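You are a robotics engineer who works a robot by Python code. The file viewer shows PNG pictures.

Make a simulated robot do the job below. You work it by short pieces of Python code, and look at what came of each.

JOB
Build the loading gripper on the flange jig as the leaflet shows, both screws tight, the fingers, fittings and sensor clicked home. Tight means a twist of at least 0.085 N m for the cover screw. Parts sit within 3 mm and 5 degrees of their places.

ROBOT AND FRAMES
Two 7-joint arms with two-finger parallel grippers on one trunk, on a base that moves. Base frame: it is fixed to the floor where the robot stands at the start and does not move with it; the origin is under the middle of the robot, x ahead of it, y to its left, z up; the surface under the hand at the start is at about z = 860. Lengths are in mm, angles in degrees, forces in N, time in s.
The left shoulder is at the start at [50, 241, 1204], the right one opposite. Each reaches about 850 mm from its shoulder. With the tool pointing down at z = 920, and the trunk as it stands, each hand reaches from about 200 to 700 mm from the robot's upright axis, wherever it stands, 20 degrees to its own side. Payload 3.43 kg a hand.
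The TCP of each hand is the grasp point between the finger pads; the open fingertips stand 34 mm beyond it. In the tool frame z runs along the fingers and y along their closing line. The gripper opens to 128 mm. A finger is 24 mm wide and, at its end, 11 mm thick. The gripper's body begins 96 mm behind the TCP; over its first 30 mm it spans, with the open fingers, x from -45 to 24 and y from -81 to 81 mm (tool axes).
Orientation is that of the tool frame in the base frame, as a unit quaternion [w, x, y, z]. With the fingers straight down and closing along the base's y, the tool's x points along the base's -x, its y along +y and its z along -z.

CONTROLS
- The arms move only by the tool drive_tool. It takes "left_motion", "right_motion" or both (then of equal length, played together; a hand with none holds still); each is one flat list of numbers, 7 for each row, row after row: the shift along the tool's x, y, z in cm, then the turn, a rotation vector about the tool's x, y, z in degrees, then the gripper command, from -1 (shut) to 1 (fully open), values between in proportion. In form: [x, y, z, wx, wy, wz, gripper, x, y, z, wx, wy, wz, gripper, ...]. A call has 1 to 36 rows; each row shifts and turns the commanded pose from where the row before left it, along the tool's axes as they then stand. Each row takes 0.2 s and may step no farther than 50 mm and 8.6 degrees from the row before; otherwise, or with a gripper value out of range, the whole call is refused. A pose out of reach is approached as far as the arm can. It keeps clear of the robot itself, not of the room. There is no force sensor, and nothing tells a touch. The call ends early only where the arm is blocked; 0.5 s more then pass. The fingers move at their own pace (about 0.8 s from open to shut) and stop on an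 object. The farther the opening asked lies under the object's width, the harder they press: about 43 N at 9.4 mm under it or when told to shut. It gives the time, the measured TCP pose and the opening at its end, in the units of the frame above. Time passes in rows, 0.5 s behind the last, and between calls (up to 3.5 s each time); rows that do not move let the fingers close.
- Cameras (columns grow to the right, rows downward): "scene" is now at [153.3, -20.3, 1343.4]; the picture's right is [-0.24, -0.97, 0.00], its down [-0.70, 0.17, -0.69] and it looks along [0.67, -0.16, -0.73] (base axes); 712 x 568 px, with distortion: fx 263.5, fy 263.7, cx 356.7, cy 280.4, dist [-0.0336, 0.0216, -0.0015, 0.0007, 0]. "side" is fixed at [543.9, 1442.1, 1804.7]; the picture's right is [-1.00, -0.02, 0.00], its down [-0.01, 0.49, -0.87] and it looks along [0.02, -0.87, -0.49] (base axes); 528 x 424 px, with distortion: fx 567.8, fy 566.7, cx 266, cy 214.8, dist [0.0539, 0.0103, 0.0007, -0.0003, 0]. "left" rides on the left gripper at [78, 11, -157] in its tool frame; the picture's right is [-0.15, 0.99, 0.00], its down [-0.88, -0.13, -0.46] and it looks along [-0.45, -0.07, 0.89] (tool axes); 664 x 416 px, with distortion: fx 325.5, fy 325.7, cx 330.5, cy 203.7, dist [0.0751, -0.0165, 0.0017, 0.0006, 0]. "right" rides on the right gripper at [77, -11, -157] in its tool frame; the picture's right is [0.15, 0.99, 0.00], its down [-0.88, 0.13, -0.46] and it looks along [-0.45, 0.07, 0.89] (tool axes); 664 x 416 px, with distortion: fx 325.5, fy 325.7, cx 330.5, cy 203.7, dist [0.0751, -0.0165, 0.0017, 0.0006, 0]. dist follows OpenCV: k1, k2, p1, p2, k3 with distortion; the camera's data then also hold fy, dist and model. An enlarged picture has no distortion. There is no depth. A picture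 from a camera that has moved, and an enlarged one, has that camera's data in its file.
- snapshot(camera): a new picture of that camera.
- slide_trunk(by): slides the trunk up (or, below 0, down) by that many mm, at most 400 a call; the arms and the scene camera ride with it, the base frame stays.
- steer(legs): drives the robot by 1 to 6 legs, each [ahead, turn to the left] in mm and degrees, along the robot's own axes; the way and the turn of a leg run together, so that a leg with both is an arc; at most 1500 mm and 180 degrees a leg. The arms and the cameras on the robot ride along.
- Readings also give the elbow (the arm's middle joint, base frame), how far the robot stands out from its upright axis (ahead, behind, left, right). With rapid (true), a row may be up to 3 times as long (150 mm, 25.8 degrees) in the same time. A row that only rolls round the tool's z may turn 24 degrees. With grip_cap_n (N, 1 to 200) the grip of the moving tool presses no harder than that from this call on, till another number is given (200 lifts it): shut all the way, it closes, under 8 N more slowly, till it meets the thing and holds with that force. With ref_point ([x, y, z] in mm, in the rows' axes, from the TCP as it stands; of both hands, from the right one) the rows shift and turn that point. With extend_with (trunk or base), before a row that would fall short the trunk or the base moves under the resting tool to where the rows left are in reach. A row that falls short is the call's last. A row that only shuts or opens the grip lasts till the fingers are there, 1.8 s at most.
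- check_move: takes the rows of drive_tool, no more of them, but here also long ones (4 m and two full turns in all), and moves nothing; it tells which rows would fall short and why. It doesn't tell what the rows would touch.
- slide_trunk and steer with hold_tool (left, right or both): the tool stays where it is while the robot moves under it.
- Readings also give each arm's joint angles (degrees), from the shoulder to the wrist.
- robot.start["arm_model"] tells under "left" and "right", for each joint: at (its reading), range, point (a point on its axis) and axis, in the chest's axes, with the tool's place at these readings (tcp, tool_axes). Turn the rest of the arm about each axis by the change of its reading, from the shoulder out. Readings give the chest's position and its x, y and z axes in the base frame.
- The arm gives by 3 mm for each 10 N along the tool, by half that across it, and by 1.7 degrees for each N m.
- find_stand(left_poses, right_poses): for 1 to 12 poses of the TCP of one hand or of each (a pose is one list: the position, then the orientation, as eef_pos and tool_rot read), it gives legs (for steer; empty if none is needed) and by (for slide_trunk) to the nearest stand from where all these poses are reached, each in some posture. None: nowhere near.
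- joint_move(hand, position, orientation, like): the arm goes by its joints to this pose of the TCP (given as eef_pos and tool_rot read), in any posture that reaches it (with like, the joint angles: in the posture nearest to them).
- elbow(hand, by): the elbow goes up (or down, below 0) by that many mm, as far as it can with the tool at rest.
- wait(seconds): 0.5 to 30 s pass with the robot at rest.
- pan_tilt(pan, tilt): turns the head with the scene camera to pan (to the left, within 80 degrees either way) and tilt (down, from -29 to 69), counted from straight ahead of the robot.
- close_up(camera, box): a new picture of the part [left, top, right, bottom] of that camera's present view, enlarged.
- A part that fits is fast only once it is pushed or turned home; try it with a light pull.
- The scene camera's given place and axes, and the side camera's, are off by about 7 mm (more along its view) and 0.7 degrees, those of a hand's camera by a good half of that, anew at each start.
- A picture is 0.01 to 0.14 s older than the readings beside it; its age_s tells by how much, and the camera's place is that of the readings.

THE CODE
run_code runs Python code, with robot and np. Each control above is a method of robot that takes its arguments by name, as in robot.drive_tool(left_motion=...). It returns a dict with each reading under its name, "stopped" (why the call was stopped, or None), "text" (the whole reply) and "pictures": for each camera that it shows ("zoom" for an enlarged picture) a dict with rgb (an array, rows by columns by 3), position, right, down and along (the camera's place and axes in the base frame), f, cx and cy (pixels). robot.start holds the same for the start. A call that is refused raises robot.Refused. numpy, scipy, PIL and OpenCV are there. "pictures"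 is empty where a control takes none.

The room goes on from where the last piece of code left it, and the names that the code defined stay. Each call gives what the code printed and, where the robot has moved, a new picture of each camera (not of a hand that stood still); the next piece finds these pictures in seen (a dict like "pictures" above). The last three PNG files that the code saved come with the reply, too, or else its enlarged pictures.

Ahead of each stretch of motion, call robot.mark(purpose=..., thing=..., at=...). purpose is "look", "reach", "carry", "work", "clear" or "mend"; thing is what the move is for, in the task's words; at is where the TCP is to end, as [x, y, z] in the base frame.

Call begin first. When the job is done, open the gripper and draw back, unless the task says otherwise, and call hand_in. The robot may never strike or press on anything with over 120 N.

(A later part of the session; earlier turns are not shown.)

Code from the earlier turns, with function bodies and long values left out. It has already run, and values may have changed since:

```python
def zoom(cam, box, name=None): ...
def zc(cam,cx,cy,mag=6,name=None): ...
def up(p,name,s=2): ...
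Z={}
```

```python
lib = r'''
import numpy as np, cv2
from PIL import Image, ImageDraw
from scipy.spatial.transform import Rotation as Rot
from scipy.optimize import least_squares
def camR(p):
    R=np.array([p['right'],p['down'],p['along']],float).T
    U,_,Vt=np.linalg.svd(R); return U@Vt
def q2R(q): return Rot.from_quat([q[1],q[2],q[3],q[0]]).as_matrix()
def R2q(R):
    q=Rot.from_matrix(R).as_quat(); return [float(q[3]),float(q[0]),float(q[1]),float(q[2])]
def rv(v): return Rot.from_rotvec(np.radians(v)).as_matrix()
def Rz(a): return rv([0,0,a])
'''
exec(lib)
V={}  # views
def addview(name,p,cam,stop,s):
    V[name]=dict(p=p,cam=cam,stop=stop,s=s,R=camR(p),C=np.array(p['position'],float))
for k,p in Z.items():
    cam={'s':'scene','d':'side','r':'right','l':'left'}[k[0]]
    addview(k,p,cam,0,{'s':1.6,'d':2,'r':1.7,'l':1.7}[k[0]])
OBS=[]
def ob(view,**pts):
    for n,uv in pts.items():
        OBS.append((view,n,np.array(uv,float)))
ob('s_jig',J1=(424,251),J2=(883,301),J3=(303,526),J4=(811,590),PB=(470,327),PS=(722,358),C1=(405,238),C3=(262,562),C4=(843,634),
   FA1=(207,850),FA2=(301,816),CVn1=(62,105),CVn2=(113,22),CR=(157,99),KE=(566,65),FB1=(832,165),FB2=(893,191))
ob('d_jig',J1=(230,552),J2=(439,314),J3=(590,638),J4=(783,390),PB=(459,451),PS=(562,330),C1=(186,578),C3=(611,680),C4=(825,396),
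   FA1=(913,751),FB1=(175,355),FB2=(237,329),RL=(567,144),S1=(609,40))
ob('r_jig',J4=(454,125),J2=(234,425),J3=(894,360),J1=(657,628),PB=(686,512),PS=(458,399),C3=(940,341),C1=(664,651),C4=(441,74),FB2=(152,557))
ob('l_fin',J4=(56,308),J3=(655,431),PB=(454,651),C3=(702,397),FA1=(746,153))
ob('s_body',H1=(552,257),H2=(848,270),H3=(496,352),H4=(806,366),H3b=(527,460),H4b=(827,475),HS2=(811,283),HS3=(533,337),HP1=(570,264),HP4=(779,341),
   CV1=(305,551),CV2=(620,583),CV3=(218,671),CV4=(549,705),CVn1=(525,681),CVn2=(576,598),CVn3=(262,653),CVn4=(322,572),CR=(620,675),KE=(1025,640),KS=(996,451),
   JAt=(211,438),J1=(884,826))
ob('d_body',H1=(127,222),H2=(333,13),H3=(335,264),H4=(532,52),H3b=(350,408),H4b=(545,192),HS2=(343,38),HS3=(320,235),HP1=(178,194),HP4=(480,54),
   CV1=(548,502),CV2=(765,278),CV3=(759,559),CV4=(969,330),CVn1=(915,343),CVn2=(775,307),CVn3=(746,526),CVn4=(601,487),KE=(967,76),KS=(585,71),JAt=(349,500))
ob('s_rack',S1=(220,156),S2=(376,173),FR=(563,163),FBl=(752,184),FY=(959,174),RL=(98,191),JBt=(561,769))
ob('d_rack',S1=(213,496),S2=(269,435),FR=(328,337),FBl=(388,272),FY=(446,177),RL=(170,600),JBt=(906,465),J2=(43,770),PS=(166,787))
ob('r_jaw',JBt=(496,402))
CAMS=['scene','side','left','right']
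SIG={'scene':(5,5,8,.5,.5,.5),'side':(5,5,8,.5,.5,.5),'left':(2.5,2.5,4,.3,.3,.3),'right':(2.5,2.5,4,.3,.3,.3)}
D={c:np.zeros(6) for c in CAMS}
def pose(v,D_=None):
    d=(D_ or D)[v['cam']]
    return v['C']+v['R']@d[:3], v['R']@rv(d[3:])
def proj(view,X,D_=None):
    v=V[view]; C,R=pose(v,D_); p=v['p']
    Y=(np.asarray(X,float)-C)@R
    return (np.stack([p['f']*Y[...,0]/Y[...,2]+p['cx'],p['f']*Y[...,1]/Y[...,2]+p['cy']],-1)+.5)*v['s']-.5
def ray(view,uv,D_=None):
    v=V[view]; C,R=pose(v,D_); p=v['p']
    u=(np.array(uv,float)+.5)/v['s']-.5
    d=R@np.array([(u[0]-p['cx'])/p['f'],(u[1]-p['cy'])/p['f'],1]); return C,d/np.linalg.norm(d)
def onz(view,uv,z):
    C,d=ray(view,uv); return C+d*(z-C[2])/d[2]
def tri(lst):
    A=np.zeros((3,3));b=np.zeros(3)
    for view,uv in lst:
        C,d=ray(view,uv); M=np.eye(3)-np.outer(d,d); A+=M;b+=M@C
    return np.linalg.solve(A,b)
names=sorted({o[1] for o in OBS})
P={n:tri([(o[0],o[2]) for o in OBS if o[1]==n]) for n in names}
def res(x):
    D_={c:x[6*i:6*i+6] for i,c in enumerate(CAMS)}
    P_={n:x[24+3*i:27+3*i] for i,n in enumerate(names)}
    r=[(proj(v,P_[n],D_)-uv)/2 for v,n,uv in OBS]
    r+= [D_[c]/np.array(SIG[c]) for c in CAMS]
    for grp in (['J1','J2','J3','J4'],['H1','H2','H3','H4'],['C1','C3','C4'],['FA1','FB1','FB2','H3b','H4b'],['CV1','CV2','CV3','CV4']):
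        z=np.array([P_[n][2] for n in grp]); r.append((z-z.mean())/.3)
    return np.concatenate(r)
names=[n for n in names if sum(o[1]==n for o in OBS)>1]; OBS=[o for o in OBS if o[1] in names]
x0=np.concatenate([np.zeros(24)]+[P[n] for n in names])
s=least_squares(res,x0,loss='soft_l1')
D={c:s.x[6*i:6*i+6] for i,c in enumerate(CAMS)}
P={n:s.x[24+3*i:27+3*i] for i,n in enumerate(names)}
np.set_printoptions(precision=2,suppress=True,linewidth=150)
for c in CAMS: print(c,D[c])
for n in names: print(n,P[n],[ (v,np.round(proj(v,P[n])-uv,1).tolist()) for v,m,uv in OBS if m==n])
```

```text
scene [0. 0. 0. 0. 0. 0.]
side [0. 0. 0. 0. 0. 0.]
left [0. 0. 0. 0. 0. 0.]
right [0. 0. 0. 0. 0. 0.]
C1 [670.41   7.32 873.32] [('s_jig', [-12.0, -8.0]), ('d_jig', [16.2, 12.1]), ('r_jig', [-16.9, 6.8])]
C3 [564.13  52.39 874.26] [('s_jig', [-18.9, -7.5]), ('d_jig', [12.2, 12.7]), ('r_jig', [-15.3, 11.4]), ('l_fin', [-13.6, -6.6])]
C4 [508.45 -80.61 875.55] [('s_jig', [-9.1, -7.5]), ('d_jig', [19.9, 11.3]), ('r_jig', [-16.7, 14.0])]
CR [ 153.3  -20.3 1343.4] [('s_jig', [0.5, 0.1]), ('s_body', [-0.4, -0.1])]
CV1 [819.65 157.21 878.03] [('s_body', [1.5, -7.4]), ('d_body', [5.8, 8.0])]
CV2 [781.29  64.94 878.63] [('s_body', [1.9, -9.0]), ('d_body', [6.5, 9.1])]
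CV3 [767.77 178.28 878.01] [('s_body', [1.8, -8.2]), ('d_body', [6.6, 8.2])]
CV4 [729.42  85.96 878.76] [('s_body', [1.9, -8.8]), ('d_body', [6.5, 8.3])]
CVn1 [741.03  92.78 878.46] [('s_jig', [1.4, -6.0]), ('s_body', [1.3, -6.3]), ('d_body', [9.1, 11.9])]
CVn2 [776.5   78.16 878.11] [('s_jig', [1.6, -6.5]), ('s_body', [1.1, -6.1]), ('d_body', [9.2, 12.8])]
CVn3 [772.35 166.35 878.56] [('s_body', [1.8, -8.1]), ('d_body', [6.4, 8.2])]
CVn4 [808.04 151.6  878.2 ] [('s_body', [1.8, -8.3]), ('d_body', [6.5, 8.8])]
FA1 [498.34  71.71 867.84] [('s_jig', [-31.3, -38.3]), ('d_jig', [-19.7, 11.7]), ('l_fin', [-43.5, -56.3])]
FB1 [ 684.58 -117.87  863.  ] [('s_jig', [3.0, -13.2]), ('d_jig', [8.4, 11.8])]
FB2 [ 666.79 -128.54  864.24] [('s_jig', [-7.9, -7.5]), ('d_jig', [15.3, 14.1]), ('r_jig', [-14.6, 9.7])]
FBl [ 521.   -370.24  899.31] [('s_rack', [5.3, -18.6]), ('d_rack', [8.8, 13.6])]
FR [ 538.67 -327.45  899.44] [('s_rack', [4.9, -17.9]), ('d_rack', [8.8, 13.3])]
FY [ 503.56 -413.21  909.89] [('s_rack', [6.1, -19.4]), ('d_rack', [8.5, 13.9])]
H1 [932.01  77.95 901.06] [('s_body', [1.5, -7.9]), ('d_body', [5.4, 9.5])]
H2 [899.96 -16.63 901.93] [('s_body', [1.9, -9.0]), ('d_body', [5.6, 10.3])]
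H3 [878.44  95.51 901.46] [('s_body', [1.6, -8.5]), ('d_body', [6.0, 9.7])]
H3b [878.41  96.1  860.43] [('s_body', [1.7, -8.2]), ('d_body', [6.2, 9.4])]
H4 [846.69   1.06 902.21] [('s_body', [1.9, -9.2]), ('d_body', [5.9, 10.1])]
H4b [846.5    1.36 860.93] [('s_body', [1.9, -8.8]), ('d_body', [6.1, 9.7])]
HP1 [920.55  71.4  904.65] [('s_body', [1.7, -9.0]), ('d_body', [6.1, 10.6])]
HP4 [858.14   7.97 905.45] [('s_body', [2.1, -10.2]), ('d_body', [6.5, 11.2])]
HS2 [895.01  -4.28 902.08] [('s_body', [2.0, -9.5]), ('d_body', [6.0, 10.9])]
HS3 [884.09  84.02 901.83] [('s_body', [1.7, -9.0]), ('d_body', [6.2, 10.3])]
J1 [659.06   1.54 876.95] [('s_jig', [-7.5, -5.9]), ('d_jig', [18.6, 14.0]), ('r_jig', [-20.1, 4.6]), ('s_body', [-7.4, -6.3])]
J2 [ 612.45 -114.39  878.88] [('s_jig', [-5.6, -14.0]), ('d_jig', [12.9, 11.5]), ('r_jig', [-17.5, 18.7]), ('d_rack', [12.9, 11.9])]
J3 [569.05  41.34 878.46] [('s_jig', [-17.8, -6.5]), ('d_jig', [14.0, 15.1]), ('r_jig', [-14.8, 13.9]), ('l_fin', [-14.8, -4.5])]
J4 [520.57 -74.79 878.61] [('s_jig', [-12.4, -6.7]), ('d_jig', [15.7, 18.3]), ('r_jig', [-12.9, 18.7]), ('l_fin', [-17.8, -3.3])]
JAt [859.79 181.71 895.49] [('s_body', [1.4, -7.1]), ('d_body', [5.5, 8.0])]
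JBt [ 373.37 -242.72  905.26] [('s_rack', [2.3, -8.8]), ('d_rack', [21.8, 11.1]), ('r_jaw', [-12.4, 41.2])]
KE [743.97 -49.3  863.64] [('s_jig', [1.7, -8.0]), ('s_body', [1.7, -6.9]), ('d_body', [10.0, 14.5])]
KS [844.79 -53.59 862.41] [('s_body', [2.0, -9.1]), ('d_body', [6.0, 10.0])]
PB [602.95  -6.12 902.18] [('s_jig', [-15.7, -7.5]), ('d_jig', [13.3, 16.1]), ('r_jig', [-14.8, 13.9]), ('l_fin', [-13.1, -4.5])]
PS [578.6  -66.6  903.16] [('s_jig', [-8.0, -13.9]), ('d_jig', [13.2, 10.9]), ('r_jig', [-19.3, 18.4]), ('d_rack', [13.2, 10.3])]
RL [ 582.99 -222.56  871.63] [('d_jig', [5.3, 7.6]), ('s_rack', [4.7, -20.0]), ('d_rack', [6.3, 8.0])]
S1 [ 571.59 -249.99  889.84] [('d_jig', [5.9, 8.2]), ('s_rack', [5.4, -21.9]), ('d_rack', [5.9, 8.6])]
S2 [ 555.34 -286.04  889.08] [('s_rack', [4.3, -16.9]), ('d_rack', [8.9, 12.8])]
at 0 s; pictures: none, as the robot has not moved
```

```python
OBS=[o for o in OBS if o[1]!='CR' and not (o[1]=='FA1' and o[0]=='d_jig')]
names=[n for n in names if n!='CR']
x0=np.concatenate([np.zeros(24)]+[P[n] for n in names])
s=least_squares(res,x0,x_scale='jac')
s=least_squares(res,s.x,loss='soft_l1',x_scale='jac')
D={c:s.x[6*i:6*i+6] for i,c in enumerate(CAMS)}
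P={n:s.x[24+3*i:27+3*i] for i,n in enumerate(names)}
for c in CAMS: print(c,D[c])
for n in names: print(n,P[n],[ (v,np.round(proj(v,P[n])-uv,1).tolist()) for v,m,uv in OBS if m==n])
```

```text
scene [-1.64 -1.   -7.47 -0.22 -0.19  0.16]
side [-1.48 -1.71 -0.87 -0.31  0.23  0.37]
left [-0.7  -2.67 -1.13  0.27 -0.01 -0.18]
right [-0.14  1.4   4.6   0.01 -0.09 -0.01]
C1 [669.7   10.23 870.73] [('s_jig', [-0.5, -0.7]), ('d_jig', [-0.1, -0.6]), ('r_jig', [0.0, -0.7])]
C3 [563.03  54.43 870.82] [('s_jig', [0.9, 0.1]), ('d_jig', [-1.5, -1.4]), ('r_jig', [0.2, -2.0]), ('l_fin', [1.6, -0.3])]
C4 [508.19 -77.99 870.77] [('s_jig', [-1.4, -0.8]), ('d_jig', [0.3, 0.0]), ('r_jig', [-0.9, -0.9])]
CV1 [816.29 164.31 878.99] [('s_body', [0.1, 1.0]), ('d_body', [-0.4, -0.1])]
CV2 [777.75  71.79 878.93] [('s_body', [-0.2, 0.5]), ('d_body', [-0.2, -0.5])]
CV3 [764.8  185.7  878.95] [('s_body', [0.0, 0.0]), ('d_body', [-0.0, 0.0])]
CV4 [726.24  93.05 878.9 ] [('s_body', [-0.5, 0.9]), ('d_body', [-0.5, -1.1])]
CVn1 [738.44  99.48 879.26] [('s_jig', [0.0, 0.4]), ('s_body', [-0.2, 0.1]), ('d_body', [-0.3, -0.4])]
CVn2 [773.64  84.69 879.12] [('s_jig', [0.3, -0.3]), ('s_body', [-0.3, 0.1]), ('d_body', [0.1, 0.1])]
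CVn3 [769.3  173.69 879.45] [('s_body', [-0.1, 0.3]), ('d_body', [-0.2, -0.2])]
CVn4 [804.73 158.73 879.23] [('s_body', [0.0, -0.2]), ('d_body', [0.1, 0.1])]
FA1 [510.04  74.67 861.15] [('s_jig', [-11.8, -71.1]), ('l_fin', [-3.0, -1.7])]
FB1 [ 680.87 -111.89  861.31] [('s_jig', [0.4, -0.9]), ('d_jig', [0.4, 1.1])]
FB2 [ 665.47 -125.97  861.36] [('s_jig', [-1.1, 0.3]), ('d_jig', [-0.8, -0.0]), ('r_jig', [-0.9, -1.3])]
FBl [ 516.32 -366.21  895.27] [('s_rack', [-0.1, 0.3]), ('d_rack', [-0.2, -0.3])]
FR [ 534.21 -323.14  895.72] [('s_rack', [-0.0, 0.2]), ('d_rack', [-0.1, -0.2])]
FY [ 498.6  -409.34  905.76] [('s_rack', [-0.1, 0.6]), ('d_rack', [-0.4, -0.7])]
H1 [927.41  84.47 902.5 ] [('s_body', [-0.3, -0.1]), ('d_body', [0.0, -0.4])]
H2 [895.16 -10.3  902.55] [('s_body', [-0.0, 0.4]), ('d_body', [-0.2, -0.2])]
H3 [874.36 102.11 902.56] [('s_body', [0.1, 0.2]), ('d_body', [-0.1, 0.0])]
H3b [874.56 102.8  861.33] [('s_body', [0.5, -0.4]), ('d_body', [0.2, 0.8])]
H4 [842.36   7.46 902.56] [('s_body', [-0.0, 0.8]), ('d_body', [-0.3, -0.3])]
H4b [842.32   7.96 861.27] [('s_body', [-0.1, 0.1]), ('d_body', [-0.0, -0.2])]
HP1 [916.08  77.81 905.92] [('s_body', [0.2, -0.8]), ('d_body', [0.3, 0.5])]
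HP4 [853.77  14.35 906.03] [('s_body', [0.1, -0.6]), ('d_body', [0.2, 0.4])]
HS2 [890.32   2.05 902.79] [('s_body', [0.1, -0.4]), ('d_body', [0.2, 0.3])]
HS3 [879.93  90.56 902.96] [('s_body', [0.1, -0.5]), ('d_body', [0.2, 0.3])]
J1 [658.61   5.3  875.05] [('s_jig', [0.1, -0.7]), ('d_jig', [0.9, 0.4]), ('r_jig', [0.3, -0.2]), ('s_body', [0.1, -1.1])]
J2 [ 610.13 -111.31  875.08] [('s_jig', [0.5, -0.8]), ('d_jig', [0.6, 0.3]), ('r_jig', [0.0, 1.1]), ('d_rack', [0.6, 0.7])]
J3 [567.87  43.33 875.13] [('s_jig', [1.3, 1.5]), ('d_jig', [0.3, 0.6]), ('r_jig', [0.6, 0.4]), ('l_fin', [0.1, 1.4])]
J4 [519.06 -73.19 875.16] [('s_jig', [0.8, 0.4]), ('d_jig', [1.0, 1.1]), ('r_jig', [-0.3, 1.6]), ('l_fin', [0.3, 0.0])]
JAt [856.17 188.72 897.02] [('s_body', [-0.2, 0.9]), ('d_body', [-0.4, -0.5])]
JBt [ 372.52 -242.58  897.61] [('s_rack', [1.0, -0.1]), ('d_rack', [-0.2, 0.2]), ('r_jaw', [0.4, 0.1])]
KE [740.84 -43.31 863.74] [('s_jig', [0.1, -0.9]), ('s_body', [0.1, 0.1]), ('d_body', [0.4, 0.6])]
KS [840.34 -47.15 862.41] [('s_body', [-0.1, 0.3]), ('d_body', [-0.1, -0.2])]
PB [601.37  -4.28 899.47] [('s_jig', [0.2, 1.9]), ('d_jig', [-0.1, -0.2]), ('r_jig', [0.0, 1.1]), ('l_fin', [-0.1, 0.2])]
PS [576.63 -63.47 899.16] [('s_jig', [0.0, 0.4]), ('d_jig', [0.0, 0.3]), ('r_jig', [-0.1, 0.3]), ('d_rack', [0.0, -0.3])]
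RL [ 578.3  -217.01  867.5 ] [('d_jig', [-0.6, -0.3]), ('s_rack', [-0.0, 0.1]), ('d_rack', [0.4, 0.1])]
S1 [ 566.7  -244.6   885.57] [('d_jig', [0.1, -0.1]), ('s_rack', [0.0, -0.2]), ('d_rack', [0.1, 0.3])]
S2 [ 551.13 -281.47  885.55] [('s_rack', [-0.0, 0.1]), ('d_rack', [-0.1, -0.1])]
at 0 s; pictures: none, as the robot has not moved
```

```python
def undist(p,uv):
    K=np.array([[p['f'],0,p['cx']],[0,p.get('fy',p['f']),p['cy']],[0,0,1]])
    x=cv2.undistortPoints(np.array(uv,float).reshape(-1,1,2),K,np.array(p['dist'],float)).reshape(-1,2)
    return x*p['f']+[p['cx'],p['cy']]
sp=robot.start['pictures']
addview('S0',sp['scene'],'scene',0,1); addview('D0',sp['side'],'side',0,1)
nB=np.array([np.cos(np.radians(-22.7)),np.sin(np.radians(-22.7)),0]); tB=np.array([-nB[1],nB[0],0])
for uv in [(75,325),(300,357),(630,409),(201,189),(533,215)]:
    X=onz('S0',undist(sp['scene'],uv)[0],861); print(uv,X,X@nB,X@tB)
z=zoom('side',[290,150,528,424]); up(z,'a.png',2)
z=zc('scene',215,250,6); up(z,'b.png',1.6); addview('s_pis',z,'scene',0,1.6)
z=zc('side',180,298,6); up(z,'c.png',2); addview('d_pis',z,'side',0,2)
def Rtool(yaw):  # tool down; yaw=0 => tool x along -X
    return Rz(yaw)@np.diag([-1.,1,-1])
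for tag,L,Rr in [('L',[[885,46,930]+R2q(Rtool(-19)),[856,189,930]+R2q(Rtool(-19)),[589,-34,960]+R2q(Rtool(-22))],None),
                 ('LR',[[885,46,930]+R2q(Rtool(-19)),[856,189,930]+R2q(Rtool(-19)),[589,-34,960]+R2q(Rtool(-22))],[[498,-409,930]+R2q(Rtool(-22)),[372,-243,930]+R2q(Rtool(-22)),[589,-34,960]+R2q(Rtool(-22))])]:
    r=robot.find_stand(left_poses=L,**({'right_poses':Rr} if Rr else {})); print(tag,r['text'])
```

```text
(75, 325) [613.64 517.87 861.  ] 366.2585460616621 714.5630005562963
(300, 357) [418.74  36.39 861.  ] 372.2606290293177 195.1653145204845
(630, 409) [ 182.35 -513.3   861.  ] 366.31243235661987 -403.17130860593284
(201, 189) [1210.4   345.34  861.  ] 983.3747630095671 785.6869496001469
(533, 215) [ 746.08 -766.88  861.  ] 984.2339198900784 -419.56304724170843
L legs: [[0.0, 26.6], [167.7, 0.0], [0.0, -86.6]]
by: 0.0
LR legs: None
by: None
at 0 s; pictures: scene, side, a.png, b.png, c.png
```

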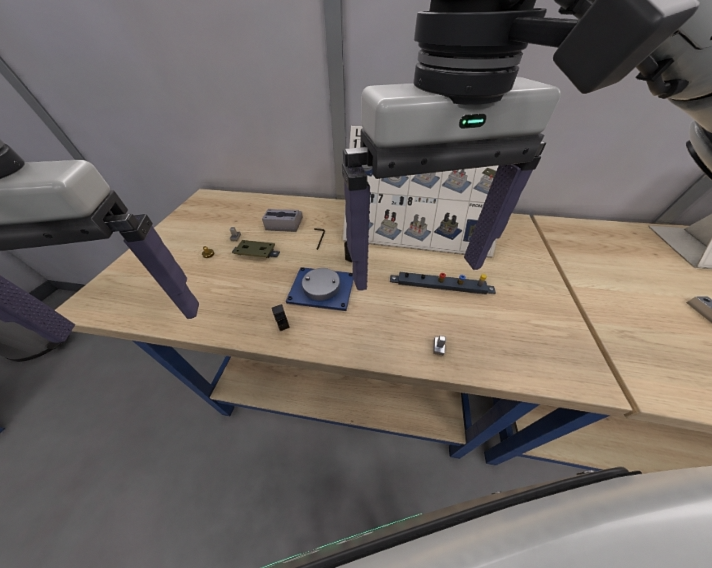

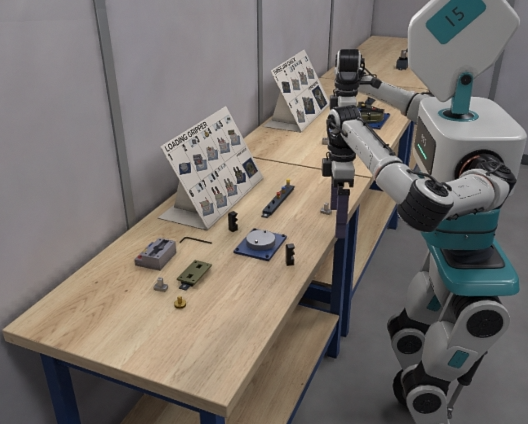

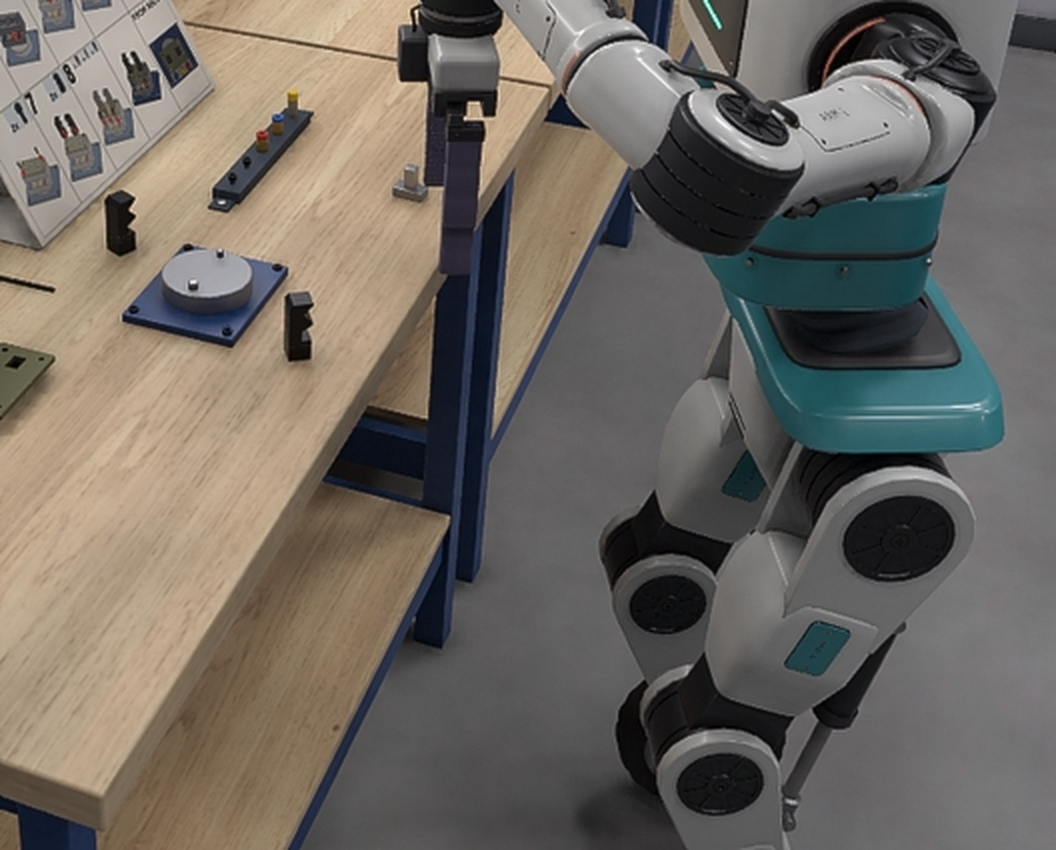

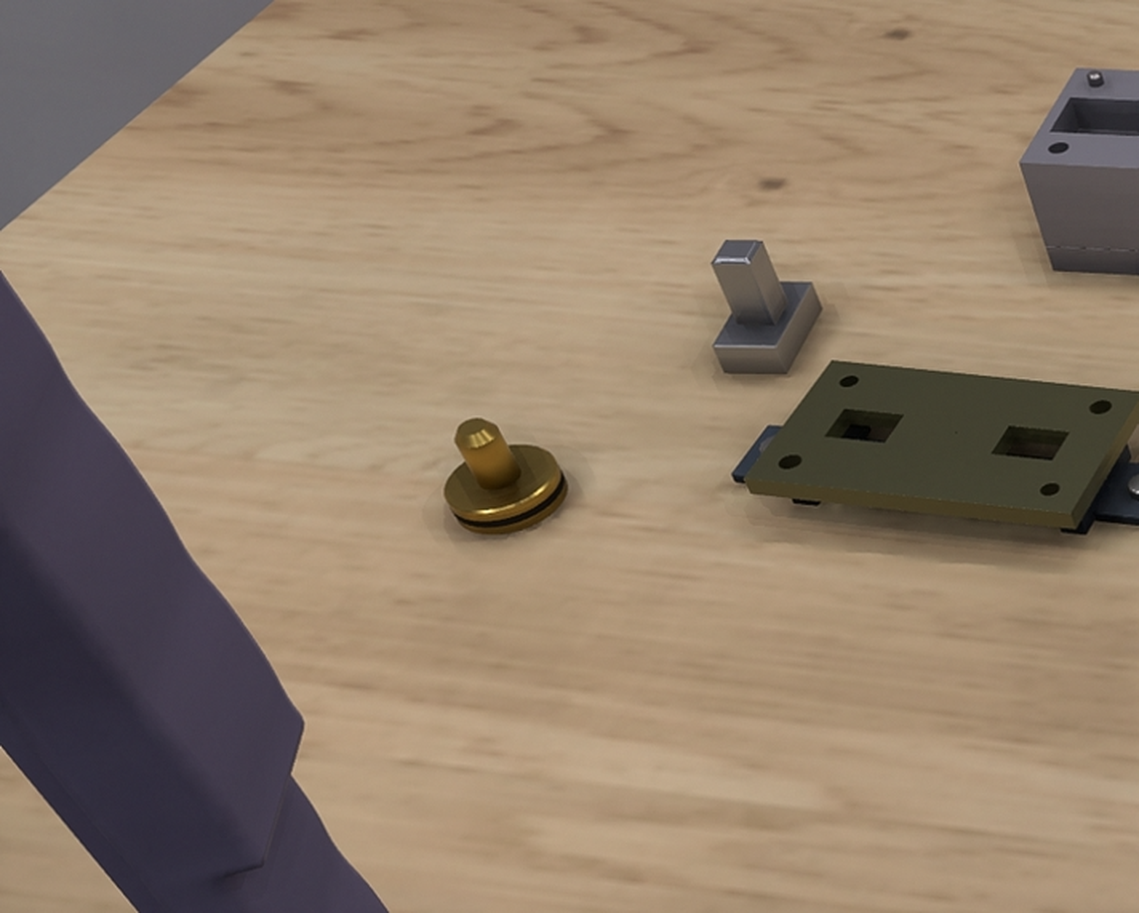

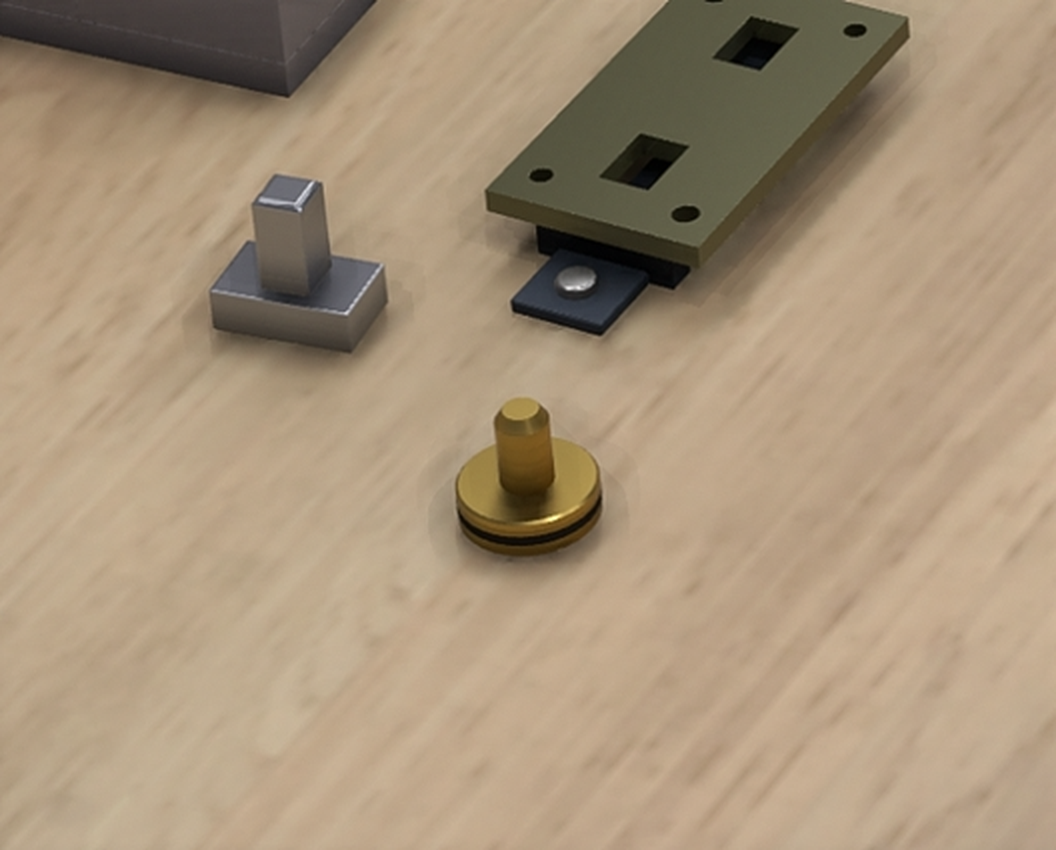

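```python
def T2(a,ua,b,ub):
    X=tri([(a,ua),(b,ub)]); return X,np.round(proj(a,X)-ua,1),np.round(proj(b,X)-ub,1)
print('pis top',T2('s_pis',(477,427),'d_pis',(521,409)))
for z in (870,871,872):
    print(z,onz('d_pis',(456,484),z),onz('d_pis',(601,477),z),onz('d_pis',(529,481),z),onz('s_pis',(504,482),z))
print('stem w',onz('d_pis',(496,425),888),onz('d_pis',(550,423),888))
# jaw A
print('jaw base top')
print(T2('s_pis',(714,346),'d_pis',(349,316)))
print(T2('s_pis',(780,346),'d_pis',(386,264)))
print(onz('s_pis',(813,283),871),onz('d_pis',(211,293),871),onz('d_pis',(249,243),871))
print('jaw base bottom',T2('s_pis',(724,373),'d_pis',(351,350)))
print('jaw post',[onz('d_pis',u,895) for u in [(253,205),(301,211),(323,182),(275,175)]])
# housing features
Hc=(P['H1']+P['H2']+P['H3']+P['H4'])/4
ax=(P['H1']-P['H2']+P['H3']-P['H4']); ax[2]=0; ax/=np.linalg.norm(ax); ay=np.array([ax[1],-ax[0],0]); print(Hc,np.degrees(np.arctan2(ax[1],ax[0])))
def hl(X): return np.array([(X-Hc)@ax,(X-Hc)@ay,X[2]-861.2])
for n in ['HP1','HP4','HS2','HS3']: print(n,hl(P[n]))
for u in [(200,227),(276,241),(388,33),(459,46),(266,140),(399,128)]: print('chan',hl(onz('d_body',u,902.55)))
for u in [(545,286),(525,320),(822,299),(807,333),(675,283),(675,337)]: print('chan s',hl(onz('s_body',u,902.55)))
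print('ledge', hl(T2('s_body',(876,281),'d_body',(248,63))[0]), hl(onz('d_body',(51,345),861.3)))
zl=T2('s_body',(876,281),'d_body',(248,63))[0][2]
print(hl(onz('d_body',(41,272),zl)),hl(onz('d_body',(134,289),zl)))
for u in [(119,240),(79,244),(104,241),(186,171),(252,104),(147,177),(213,109)]: print('port',hl(onz('d_body',u,zl)))
# channel depth
C,d=ray('d_body',(391,72)); X=onz('d_body',(388,33),902.55); t=((X-C)[:2]@d[:2])/(d[:2]@d[:2]); print('chan floor',hl(C+t*d))
Cc=(P['CV1']+P['CV2']+P['CV3']+P['CV4'])/4
cx_=(P['CV1']-P['CV2']+P['CV3']-P['CV4']); cx_[2]=0; cx_/=np.linalg.norm(cx_); cy_=np.array([cx_[1],-cx_[0],0]); print('cover',Cc,np.degrees(np.arctan2(cx_[1],cx_[0])))
def cl(X): return np.array([(X-Cc)@cx_,(X-Cc)@cy_,X[2]-861.2])
for n in ['CV1','CV4','CVn1','CVn2','CVn3','CVn4']: print(n,cl(P[n]))
for u in [(661,488),(709,501),(749,456),(702,445),(773,373),(821,382),(859,341),(813,329)]: print('win',cl(onz('d_body',u,879)))
print('cover bottom',cl(T2('s_body',(221,685),'d_body',(758,579))[0]))
```

```text
pis top (array([793.7 , 259.09, 889.69]), array([-0.2,  1.1]), array([-0.9, -1.2]))
870 [809.04 260.71 870.  ] [777.68 257.91 870.  ] [793.24 259.48 870.  ] [792.69 259.27 870.  ]
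871 [808.76 261.97 871.  ] [777.43 259.17 871.  ] [792.97 260.75 871.  ] [791.35 258.69 871.  ]
872 [808.48 263.23 872.  ] [777.18 260.44 872.  ] [792.71 262.01 872.  ] [790.01 258.11 872.  ]
stem w [798.49 262.97 888.  ] [786.87 262.14 888.  ]
jaw base top
(array([842.26, 203.31, 872.39]), array([-0.2,  1. ]), array([-0.9, -1.2]))
(array([837.3 , 183.3 , 872.23]), array([-0.3,  1.4]), array([-1.2, -1.6]))
[871.7  175.72 871.  ] [875.27 193.65 871.  ] [870.11 174.58 871.  ]
jaw base bottom (array([842.32, 203.58, 862.48]), array([ 0.2, -0.8]), array([0.7, 0.9]))
jaw post [array([863.51, 192.76, 895.  ]), array([852.28, 194.92, 895.  ]), array([849.24, 183.8 , 895.  ]), array([860.61, 181.23, 895.  ])]
[884.82  45.93 902.54] 71.26148109923723
HP1 [40.23 19.36 44.72]
HP4 [-39.89 -19.26  44.83]
HS2 [-39.78  19.31  41.59]
HS3 [ 40.69 -18.98  41.76]
chan [46.51 10.24 41.35]
chan [45.8  -9.89 41.35]
chan [-46.04  10.15  41.35]
chan [-46.47  -9.51  41.35]
chan [ 7.52 14.41 41.35]
chan [ -8.02 -13.59  41.35]
chan s [46.68 10.56 41.35]
chan s [46.68 -9.4  41.35]
chan s [-45.6   10.42  41.35]
chan s [-45.66  -9.26  41.35]
chan s [ 4.75 15.79 41.35]
chan s [ -4.25 -14.94  41.35]
ledge [-49.85  54.29  20.96] [50.85 53.85  0.1 ]
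[50.22 54.2  20.96] [49.17 29.21 20.96]
port [31.77 43.57 20.96]
port [36.53 51.86 20.96]
port [33.36 46.8  20.96]
port [-0.65 43.76 20.96]
port [-33.2   43.73  20.96]
port [ 4.93 51.49 20.96]
port [-27.9   51.81  20.96]
chan floor [-45.88  10.41  29.87]
cover [771.27 128.71 878.94] 67.3947943955661
CV1 [50.17 27.88 17.79]
CV4 [-50.23 -27.86  17.7 ]
CVn1 [-39.61 -19.07  18.06]
CVn2 [-39.73  19.11  17.92]
CVn3 [ 40.76 -19.11  18.25]
CVn4 [40.57 19.35 18.03]
win [35.14  6.63 17.8 ]
win [35.19 -6.14 17.8 ]
win [16.06 -5.73 17.8 ]
win [16.56  6.55 17.8 ]
win [-15.55   5.91  17.8 ]
win [-16.79  -6.38  17.8 ]
win [-35.28  -6.33  17.8 ]
win [-35.37   6.25  17.8 ]
cover bottom [ 51.06 -27.91  12.59]
at 0 s; pictures: none, as the robot has not moved
```

```python
AM=robot.start['arm_model']
def fk(hand,q,full=False):
    m=AM[hand]; R=np.eye(3); t=np.zeros(3); pts=[];axs=[]
    for i in range(7):
        a=np.array(m['axis'][i]); a=a/np.linalg.norm(a); p=np.array(m['point'][i])
        pts.append(R@p+t); axs.append(R@a)
        Ri=rv(a*(q[i]-m['at'][i])); t=R@(p-Ri@p)+t; R=R@Ri
    X=R@np.array(m['tcp'])+t; Rt=R@np.array(m['tool_axes']).T
    return (X,Rt,np.array(pts),np.array(axs)) if full else (X,Rt)
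def ik(hand,X,Rt,q0,w=0.02,it=200):
    m=AM[hand]; lo,hi=np.array(m['range']).T; q=np.array(q0,float); mid=(lo+hi)/2
    for k in range(it):
        x,R,pts,axs=fk(hand,q,True)
        e=np.concatenate([(X-x)/200,Rot.from_matrix(Rt@R.T).as_rotvec()])
        J=np.vstack([np.cross(axs,x-pts).T/200,axs.T])
        Jp=J.T@np.linalg.inv(J@J.T+1e-3*np.eye(6))
        u=(q-mid)/((hi-lo)/2); g=-u**7
        dq=Jp@e+(np.eye(7)-Jp@J)@g*w*(k<it-20)
        dq=np.degrees(dq); dq*=min(1,10/max(1e-9,abs(dq).max()))
        q=np.clip(q+dq,lo+1,hi-1)
    x,R=fk(hand,q)
    return q,np.linalg.norm(X-x),np.degrees(np.linalg.norm(Rot.from_matrix(Rt@R.T).as_rotvec()))
def test(stand,hand,X,yaw,q0=None,zc_=1203):
    bx,by,h=stand
    Xc=Rz(-h)@(np.array(X,float)-[bx,by,zc_]); Rc=Rz(-h)@Rtool(yaw)
    return ik(hand,Xc,Rc,AM[hand]['at'] if q0 is None else q0,it=80)
for (n0,t0,h) in [(165,160,-22.7),(160,110,-33)]:
    b=n0*nB+t0*tB; st=(b[0],b[1],h); print('stand',st)
    for nm,hand,X,yaws in [('house','left',[885,46,920],[-109,-19,71]),('jig','left',[589,-34,960],[-112,-22,68]),('jawA','left',[856,189,914],[-105,-15,75]),('pis','left',[794,259,914],[-22]),
                      ('jig','right',[589,-34,960],[-112,-22,68]),('jawB','right',[372,-243,914],[-112,-22,68]),('sens','right',[499,-409,925],[-22]),('finB','right',[680,-126,930],[-22]),('finA','left',[505,75,930],[-22])]:
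        for y in yaws:
            q,e,a=test(st,hand,X,y); print(nm,hand,y,np.round(q),round(e,1),round(a,1))
```

```text
stand (np.float64(213.9637515321716), np.float64(83.93159732948686), -22.7)
house left -109 [ 86.  18. -90.  41.  89. -86. -64.] 0.0 0.0
house left -19 [ 86.  18. -92.  41.  90. -85.  26.] 0.0 0.0
house left 71 [ 87.  18. -94.  41.  92. -84. 116.] 0.0 0.0
jig left -112 [ 91.  21. -92. 106.  90. -88.  -4.] 0.0 0.0
jig left -22 [ 94.  21. -96. 106.  92. -85.  86.] 0.0 0.0
jig left 68 [ 109.   17. -112.  106.  104.  -70.  171.] 0.0 2.8
jawA left -105 [ 85.  47. -91.  73.  88. -84. -57.] 0.0 0.0
jawA left -15 [ 86.  47. -93.  73.  89. -83.  33.] 0.0 0.0
jawA left 75 [ 87.  47. -96.  73.  91. -82. 123.] 0.0 0.0
pis left -22 [ 85.  65. -93.  94.  87. -83.  30.] 0.0 0.0
jig right -112 [ 92.   8. -94.  96. -88.  86.  -3.] 0.0 0.0
jig right -22 [ 89.   8. -90.  95. -91.  90. -93.] 0.0 0.0
jig right 68 [  90.    8.  -91.   96.  -90.   89. -171.] 0.0 11.9
jawB right -112 [  78.   69.  -91.  143. -103.   86.  -16.] 3.9 0.7
jawB right -22 [  71.   69.  -84.  143. -103.   88. -106.] 3.8 0.7
jawB right 68 [  90.   69. -105.  143. -102.   81. -171.] 4.4 24.5
sens right -22 [  76.   64.  -80.  101.  -96.   89. -144.] 0.0 0.0
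finB right -22 [  85.    9.  -89.   73.  -95.   89. -118.] 0.0 0.0
finA left -22 [ 91.  34. -99. 136.  84. -83. 103.] 0.0 0.0
stand (np.float64(190.05575896867447), np.float64(39.734223068296124), -33)
house left -109 [ 85.  44. -91.  59.  89. -85. -61.] 0.0 0.0
house left -19 [ 86.  44. -92.  59.  90. -84.  29.] 0.0 0.0
house left 71 [ 87.  44. -95.  59.  92. -83. 119.] 0.0 0.0
jig left -112 [ 90.  44. -92. 121.  89. -89.  -2.] 0.0 0.0
jig left -22 [ 94.  44. -95. 121.  91. -86.  88.] 0.0 0.0
jig left 68 [ 103.   43. -107.  121.   95.  -79.  171.] 0.0 6.4
jawA left -105 [ 84.  69. -92.  79.  89. -83. -61.] 0.0 0.0
jawA left -15 [ 85.  69. -93.  79.  90. -82.  29.] 0.0 0.0
jawA left 75 [ 87.  68. -96.  79.  91. -81. 119.] 0.0 0.0
pis left -22 [ 86.  86. -95.  96.  89. -81.  22.] 0.0 0.0
jig right -112 [ 93. -15. -94.  74. -86.  86. -13.] 0.0 0.0
jig right -22 [  90.  -15.  -91.   74.  -90.   89. -103.] 0.0 0.0
jig right 68 [  90.  -15.  -91.   74.  -90.   89. -171.] 0.1 21.8
jawB right -112 [  82.   43.  -94.  133. -100.   87.  -11.] 0.0 0.0
jawB right -22 [  78.   43.  -90.  133. -102.   90. -101.] 0.0 0.0
jawB right 68 [ 102.   39. -114.  133.  -95.   71. -171.] 0.1 17.6
sens right -22 [  81.   40.  -84.   91.  -97.   90. -141.] 0.0 0.0
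finB right -22 [  85.  -19.  -90.   42.  -94.   88. -130.] 0.0 0.0
finA left -22 [ 88.  61. -99. 143.  80. -85. 100.] 34.2 6.0
at 0 s; pictures: none, as the robot has not moved
```

```python
z=zoom('side',[290,150,528,424]); addview('d_rob',z,'side',0,2)
def ony(view,uv,y):
    C,d=ray(view,uv); return C+d*(y-C[1])/d[1]
for nm,uv,ys in [('hip front-left',(790,440),(150,200,250)),('hip rear-left',(1000,440),(150,200,250)),('hip front mid',(735,320),(0,-100)),('Lknee front',(645,720),(100,150,200)),('Rknee front',(600,545),(-200,-150,-100)),('Rwheel',(615,725),(-250,-200,-150)),('waist front',(700,255),(0,))]:
    print(nm,[ony('d_rob',uv,y) for y in ys])
# shelf corner
X=tri([('d_rob',(448,515)),('S0',undist(sp['scene'],(466,443))[0])]); print('shelf',X,X@nB,X@tB)
for (n0,t0,h) in [(150,135,-27)]:
    b=n0*nB+t0*tB; st=(b[0],b[1],h); print('stand',st)
    for nm,hand,X,yaws in [('house','left',[885,46,920],[-19,71]),('jig','left',[589,-34,960],[-202,-112,-22]),('jawA','left',[856,189,914],[-15]),('pis','left',[794,259,914],[-22]),
                      ('jig','right',[589,-34,960],[-202,-112,-22]),('jig','right',[600,20,960],[-202,-112,-22]),('jawB','right',[372,-243,914],[-112,-22]),('sens','right',[499,-409,925],[-22]),('finB','right',[680,-126,930],[-22]),('finA','left',[505,75,930],[-22])]:
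        for y in yaws:
            q,e,a=test(st,hand,X,y); print(nm,hand,y,np.round(q),round(e,1),round(a,1))
```

```text
hip front-left [array([ 58.85, 150.  , 830.94]), array([ 77.67, 200.  , 868.69]), array([ 96.5 , 250.  , 906.45])]
hip rear-left [array([-129.1 ,  150.  ,  832.56]), array([-103.  ,  200.  ,  870.26]), array([-76.89, 250.  , 907.95])]
hip front mid [array([ 77.4 ,   0.  , 861.53]), array([  44.95, -100.  ,  795.99])]
Lknee front [array([134.39, 100.  , 430.28]), array([149.7 , 150.  , 481.56]), array([165.01, 200.  , 532.84])]
Rknee front [array([ 128.44, -200.  ,  409.09]), array([ 141.14, -150.  ,  451.64]), array([ 153.83, -100.  ,  494.2 ])]
Rwheel [array([  65.39, -250.  ,   61.8 ]), array([  79.57, -200.  ,  113.36]), array([  93.76, -150.  ,  164.92])]
waist front [array([120.56,   0.  , 934.82])]
shelf [ 272.4  -457.14  239.5 ] 427.7075957216938 -316.60648079116856
stand (np.float64(190.47802913221997), np.float64(66.65673572794547), -27)
house left -19 [ 86.  26. -92.  43.  90. -85.  24.] 0.0 0.0
house left 71 [ 87.  26. -94.  43.  92. -84. 114.] 0.0 0.0
jig left -202 [ 88.  31. -90. 110.  89. -90. -95.] 0.0 0.0
jig left -112 [ 91.  31. -92. 110.  90. -88.  -5.] 0.0 0.0
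jig left -22 [ 94.  31. -96. 110.  92. -85.  84.] 0.0 0.0
jawA left -15 [ 85.  54. -93.  71.  89. -83.  29.] 0.0 0.0
pis left -22 [ 85.  72. -94.  92.  88. -82.  25.] 0.0 0.0
jig right -202 [ 97.  -3. -99.  83. -82.  82.  80.] 0.0 0.0
jig right -112 [ 92.  -3. -94.  83. -87.  86.  -9.] 0.0 0.0
jig right -22 [ 89.  -3. -91.  83. -90.  89. -99.] 0.0 0.0
jig right -202 [ 97. -13. -99.  74. -81.  82.  81.] 0.0 0.0
jig right -112 [ 93. -13. -94.  74. -86.  86.  -9.] 0.0 0.0
jig right -22 [ 90. -13. -91.  74. -90.  89. -98.] 0.0 0.0
jawB right -112 [  80.   56.  -92.  137. -101.   87.  -14.] 0.0 0.0
jawB right -22 [  75.   56.  -87.  137. -102.   90. -104.] 0.0 0.0
sens right -22 [  79.   51.  -82.   94.  -97.   90. -143.] 0.0 0.0
finB right -22 [  85.   -4.  -89.   56.  -95.   88. -125.] 0.0 0.0
finA left -22 [ 90.  46. -99. 140.  83. -84. 100.] 0.0 0.0
at 0 s; pictures: 023_zoom.png
```

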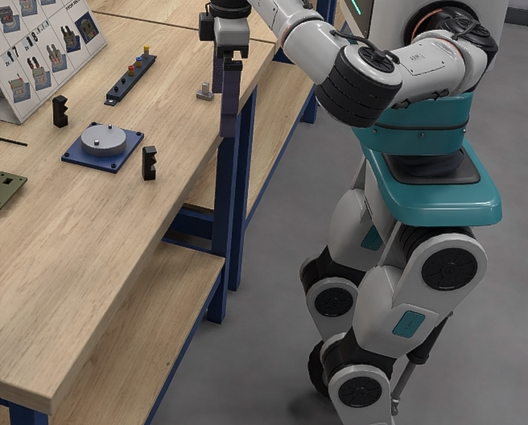

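```python
robot.mark(purpose="reach", thing="housing", at=[628,68,1116])
r=robot.steer(legs=[[100,50],[110,-77]])
print(r['text'])
```

```text
time_s: 10.1
left_eef_pos: [622.6, 105.9, 1116.1]
left_tool_rot: [0.0, 0.193, 0.981, 0.0]
left_grip_width: 127.6
left_joint angles: [107.3, 49.3, -82.4, 112.5, 108.8, -104.3, 66.5]
left_elbow: [598.3, 394.9, 1270.8]
right_eef_pos: [452.2, -194.8, 1160.4]
right_tool_rot: [0.0, 0.196, 0.981, 0.0]
right_grip_width: 128.0
right_joint angles: [103.2, 35.8, -66.7, 113.3, -66.1, 113.1, -95.1]
right_elbow: [310.1, -425.7, 1271.5]
trunk travel left (down, up): [-375.0, 26.0]
robot x, y, heading: [187.8, 64.4, -22.4]
stands out: [435.0, 280.0, 526.0, 475.0]
chest position: [185.5, 65.5, 1203.2]
chest axes: [[0.9239, -0.3825, 0.0], [0.3825, 0.9239, 0.0], [0.0, 0.0, 1.0]]
head pan, tilt: [-13.7, 46.5]
stopped in leg 2: the robot was blocked (the scanner: something stands in the base's way); the commanded pose is now the measured one
at 10 s; pictures: scene, right, left, side
```

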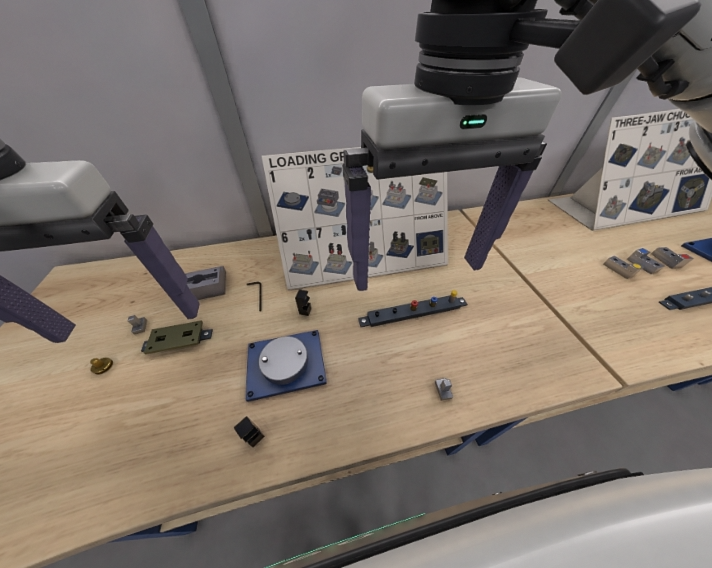

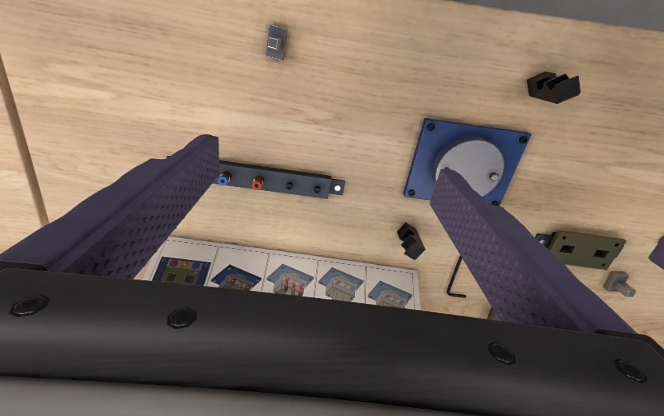

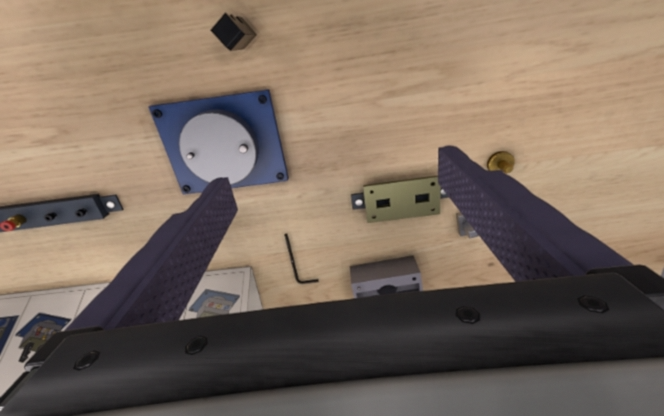

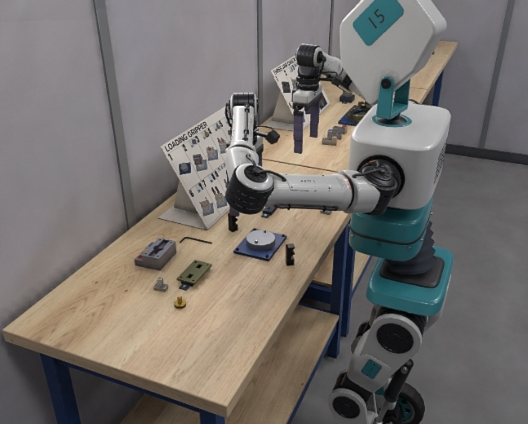

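```python
ST={0:robot.start,1:r}
a=zc('scene',312,198,6); up(a,'a.png',1.7); addview('s1_la',a,'scene',1,1.7)
b=zc('scene',412,225,6); up(b,'b.png',1.7); addview('s1_lb',b,'scene',1,1.7)
c=zc('scene',318,250,6); up(c,'c.png',1.7); addview('s1_lc',c,'scene',1,1.7)
```

```text
at 10 s; pictures: a.png, b.png, c.png
```

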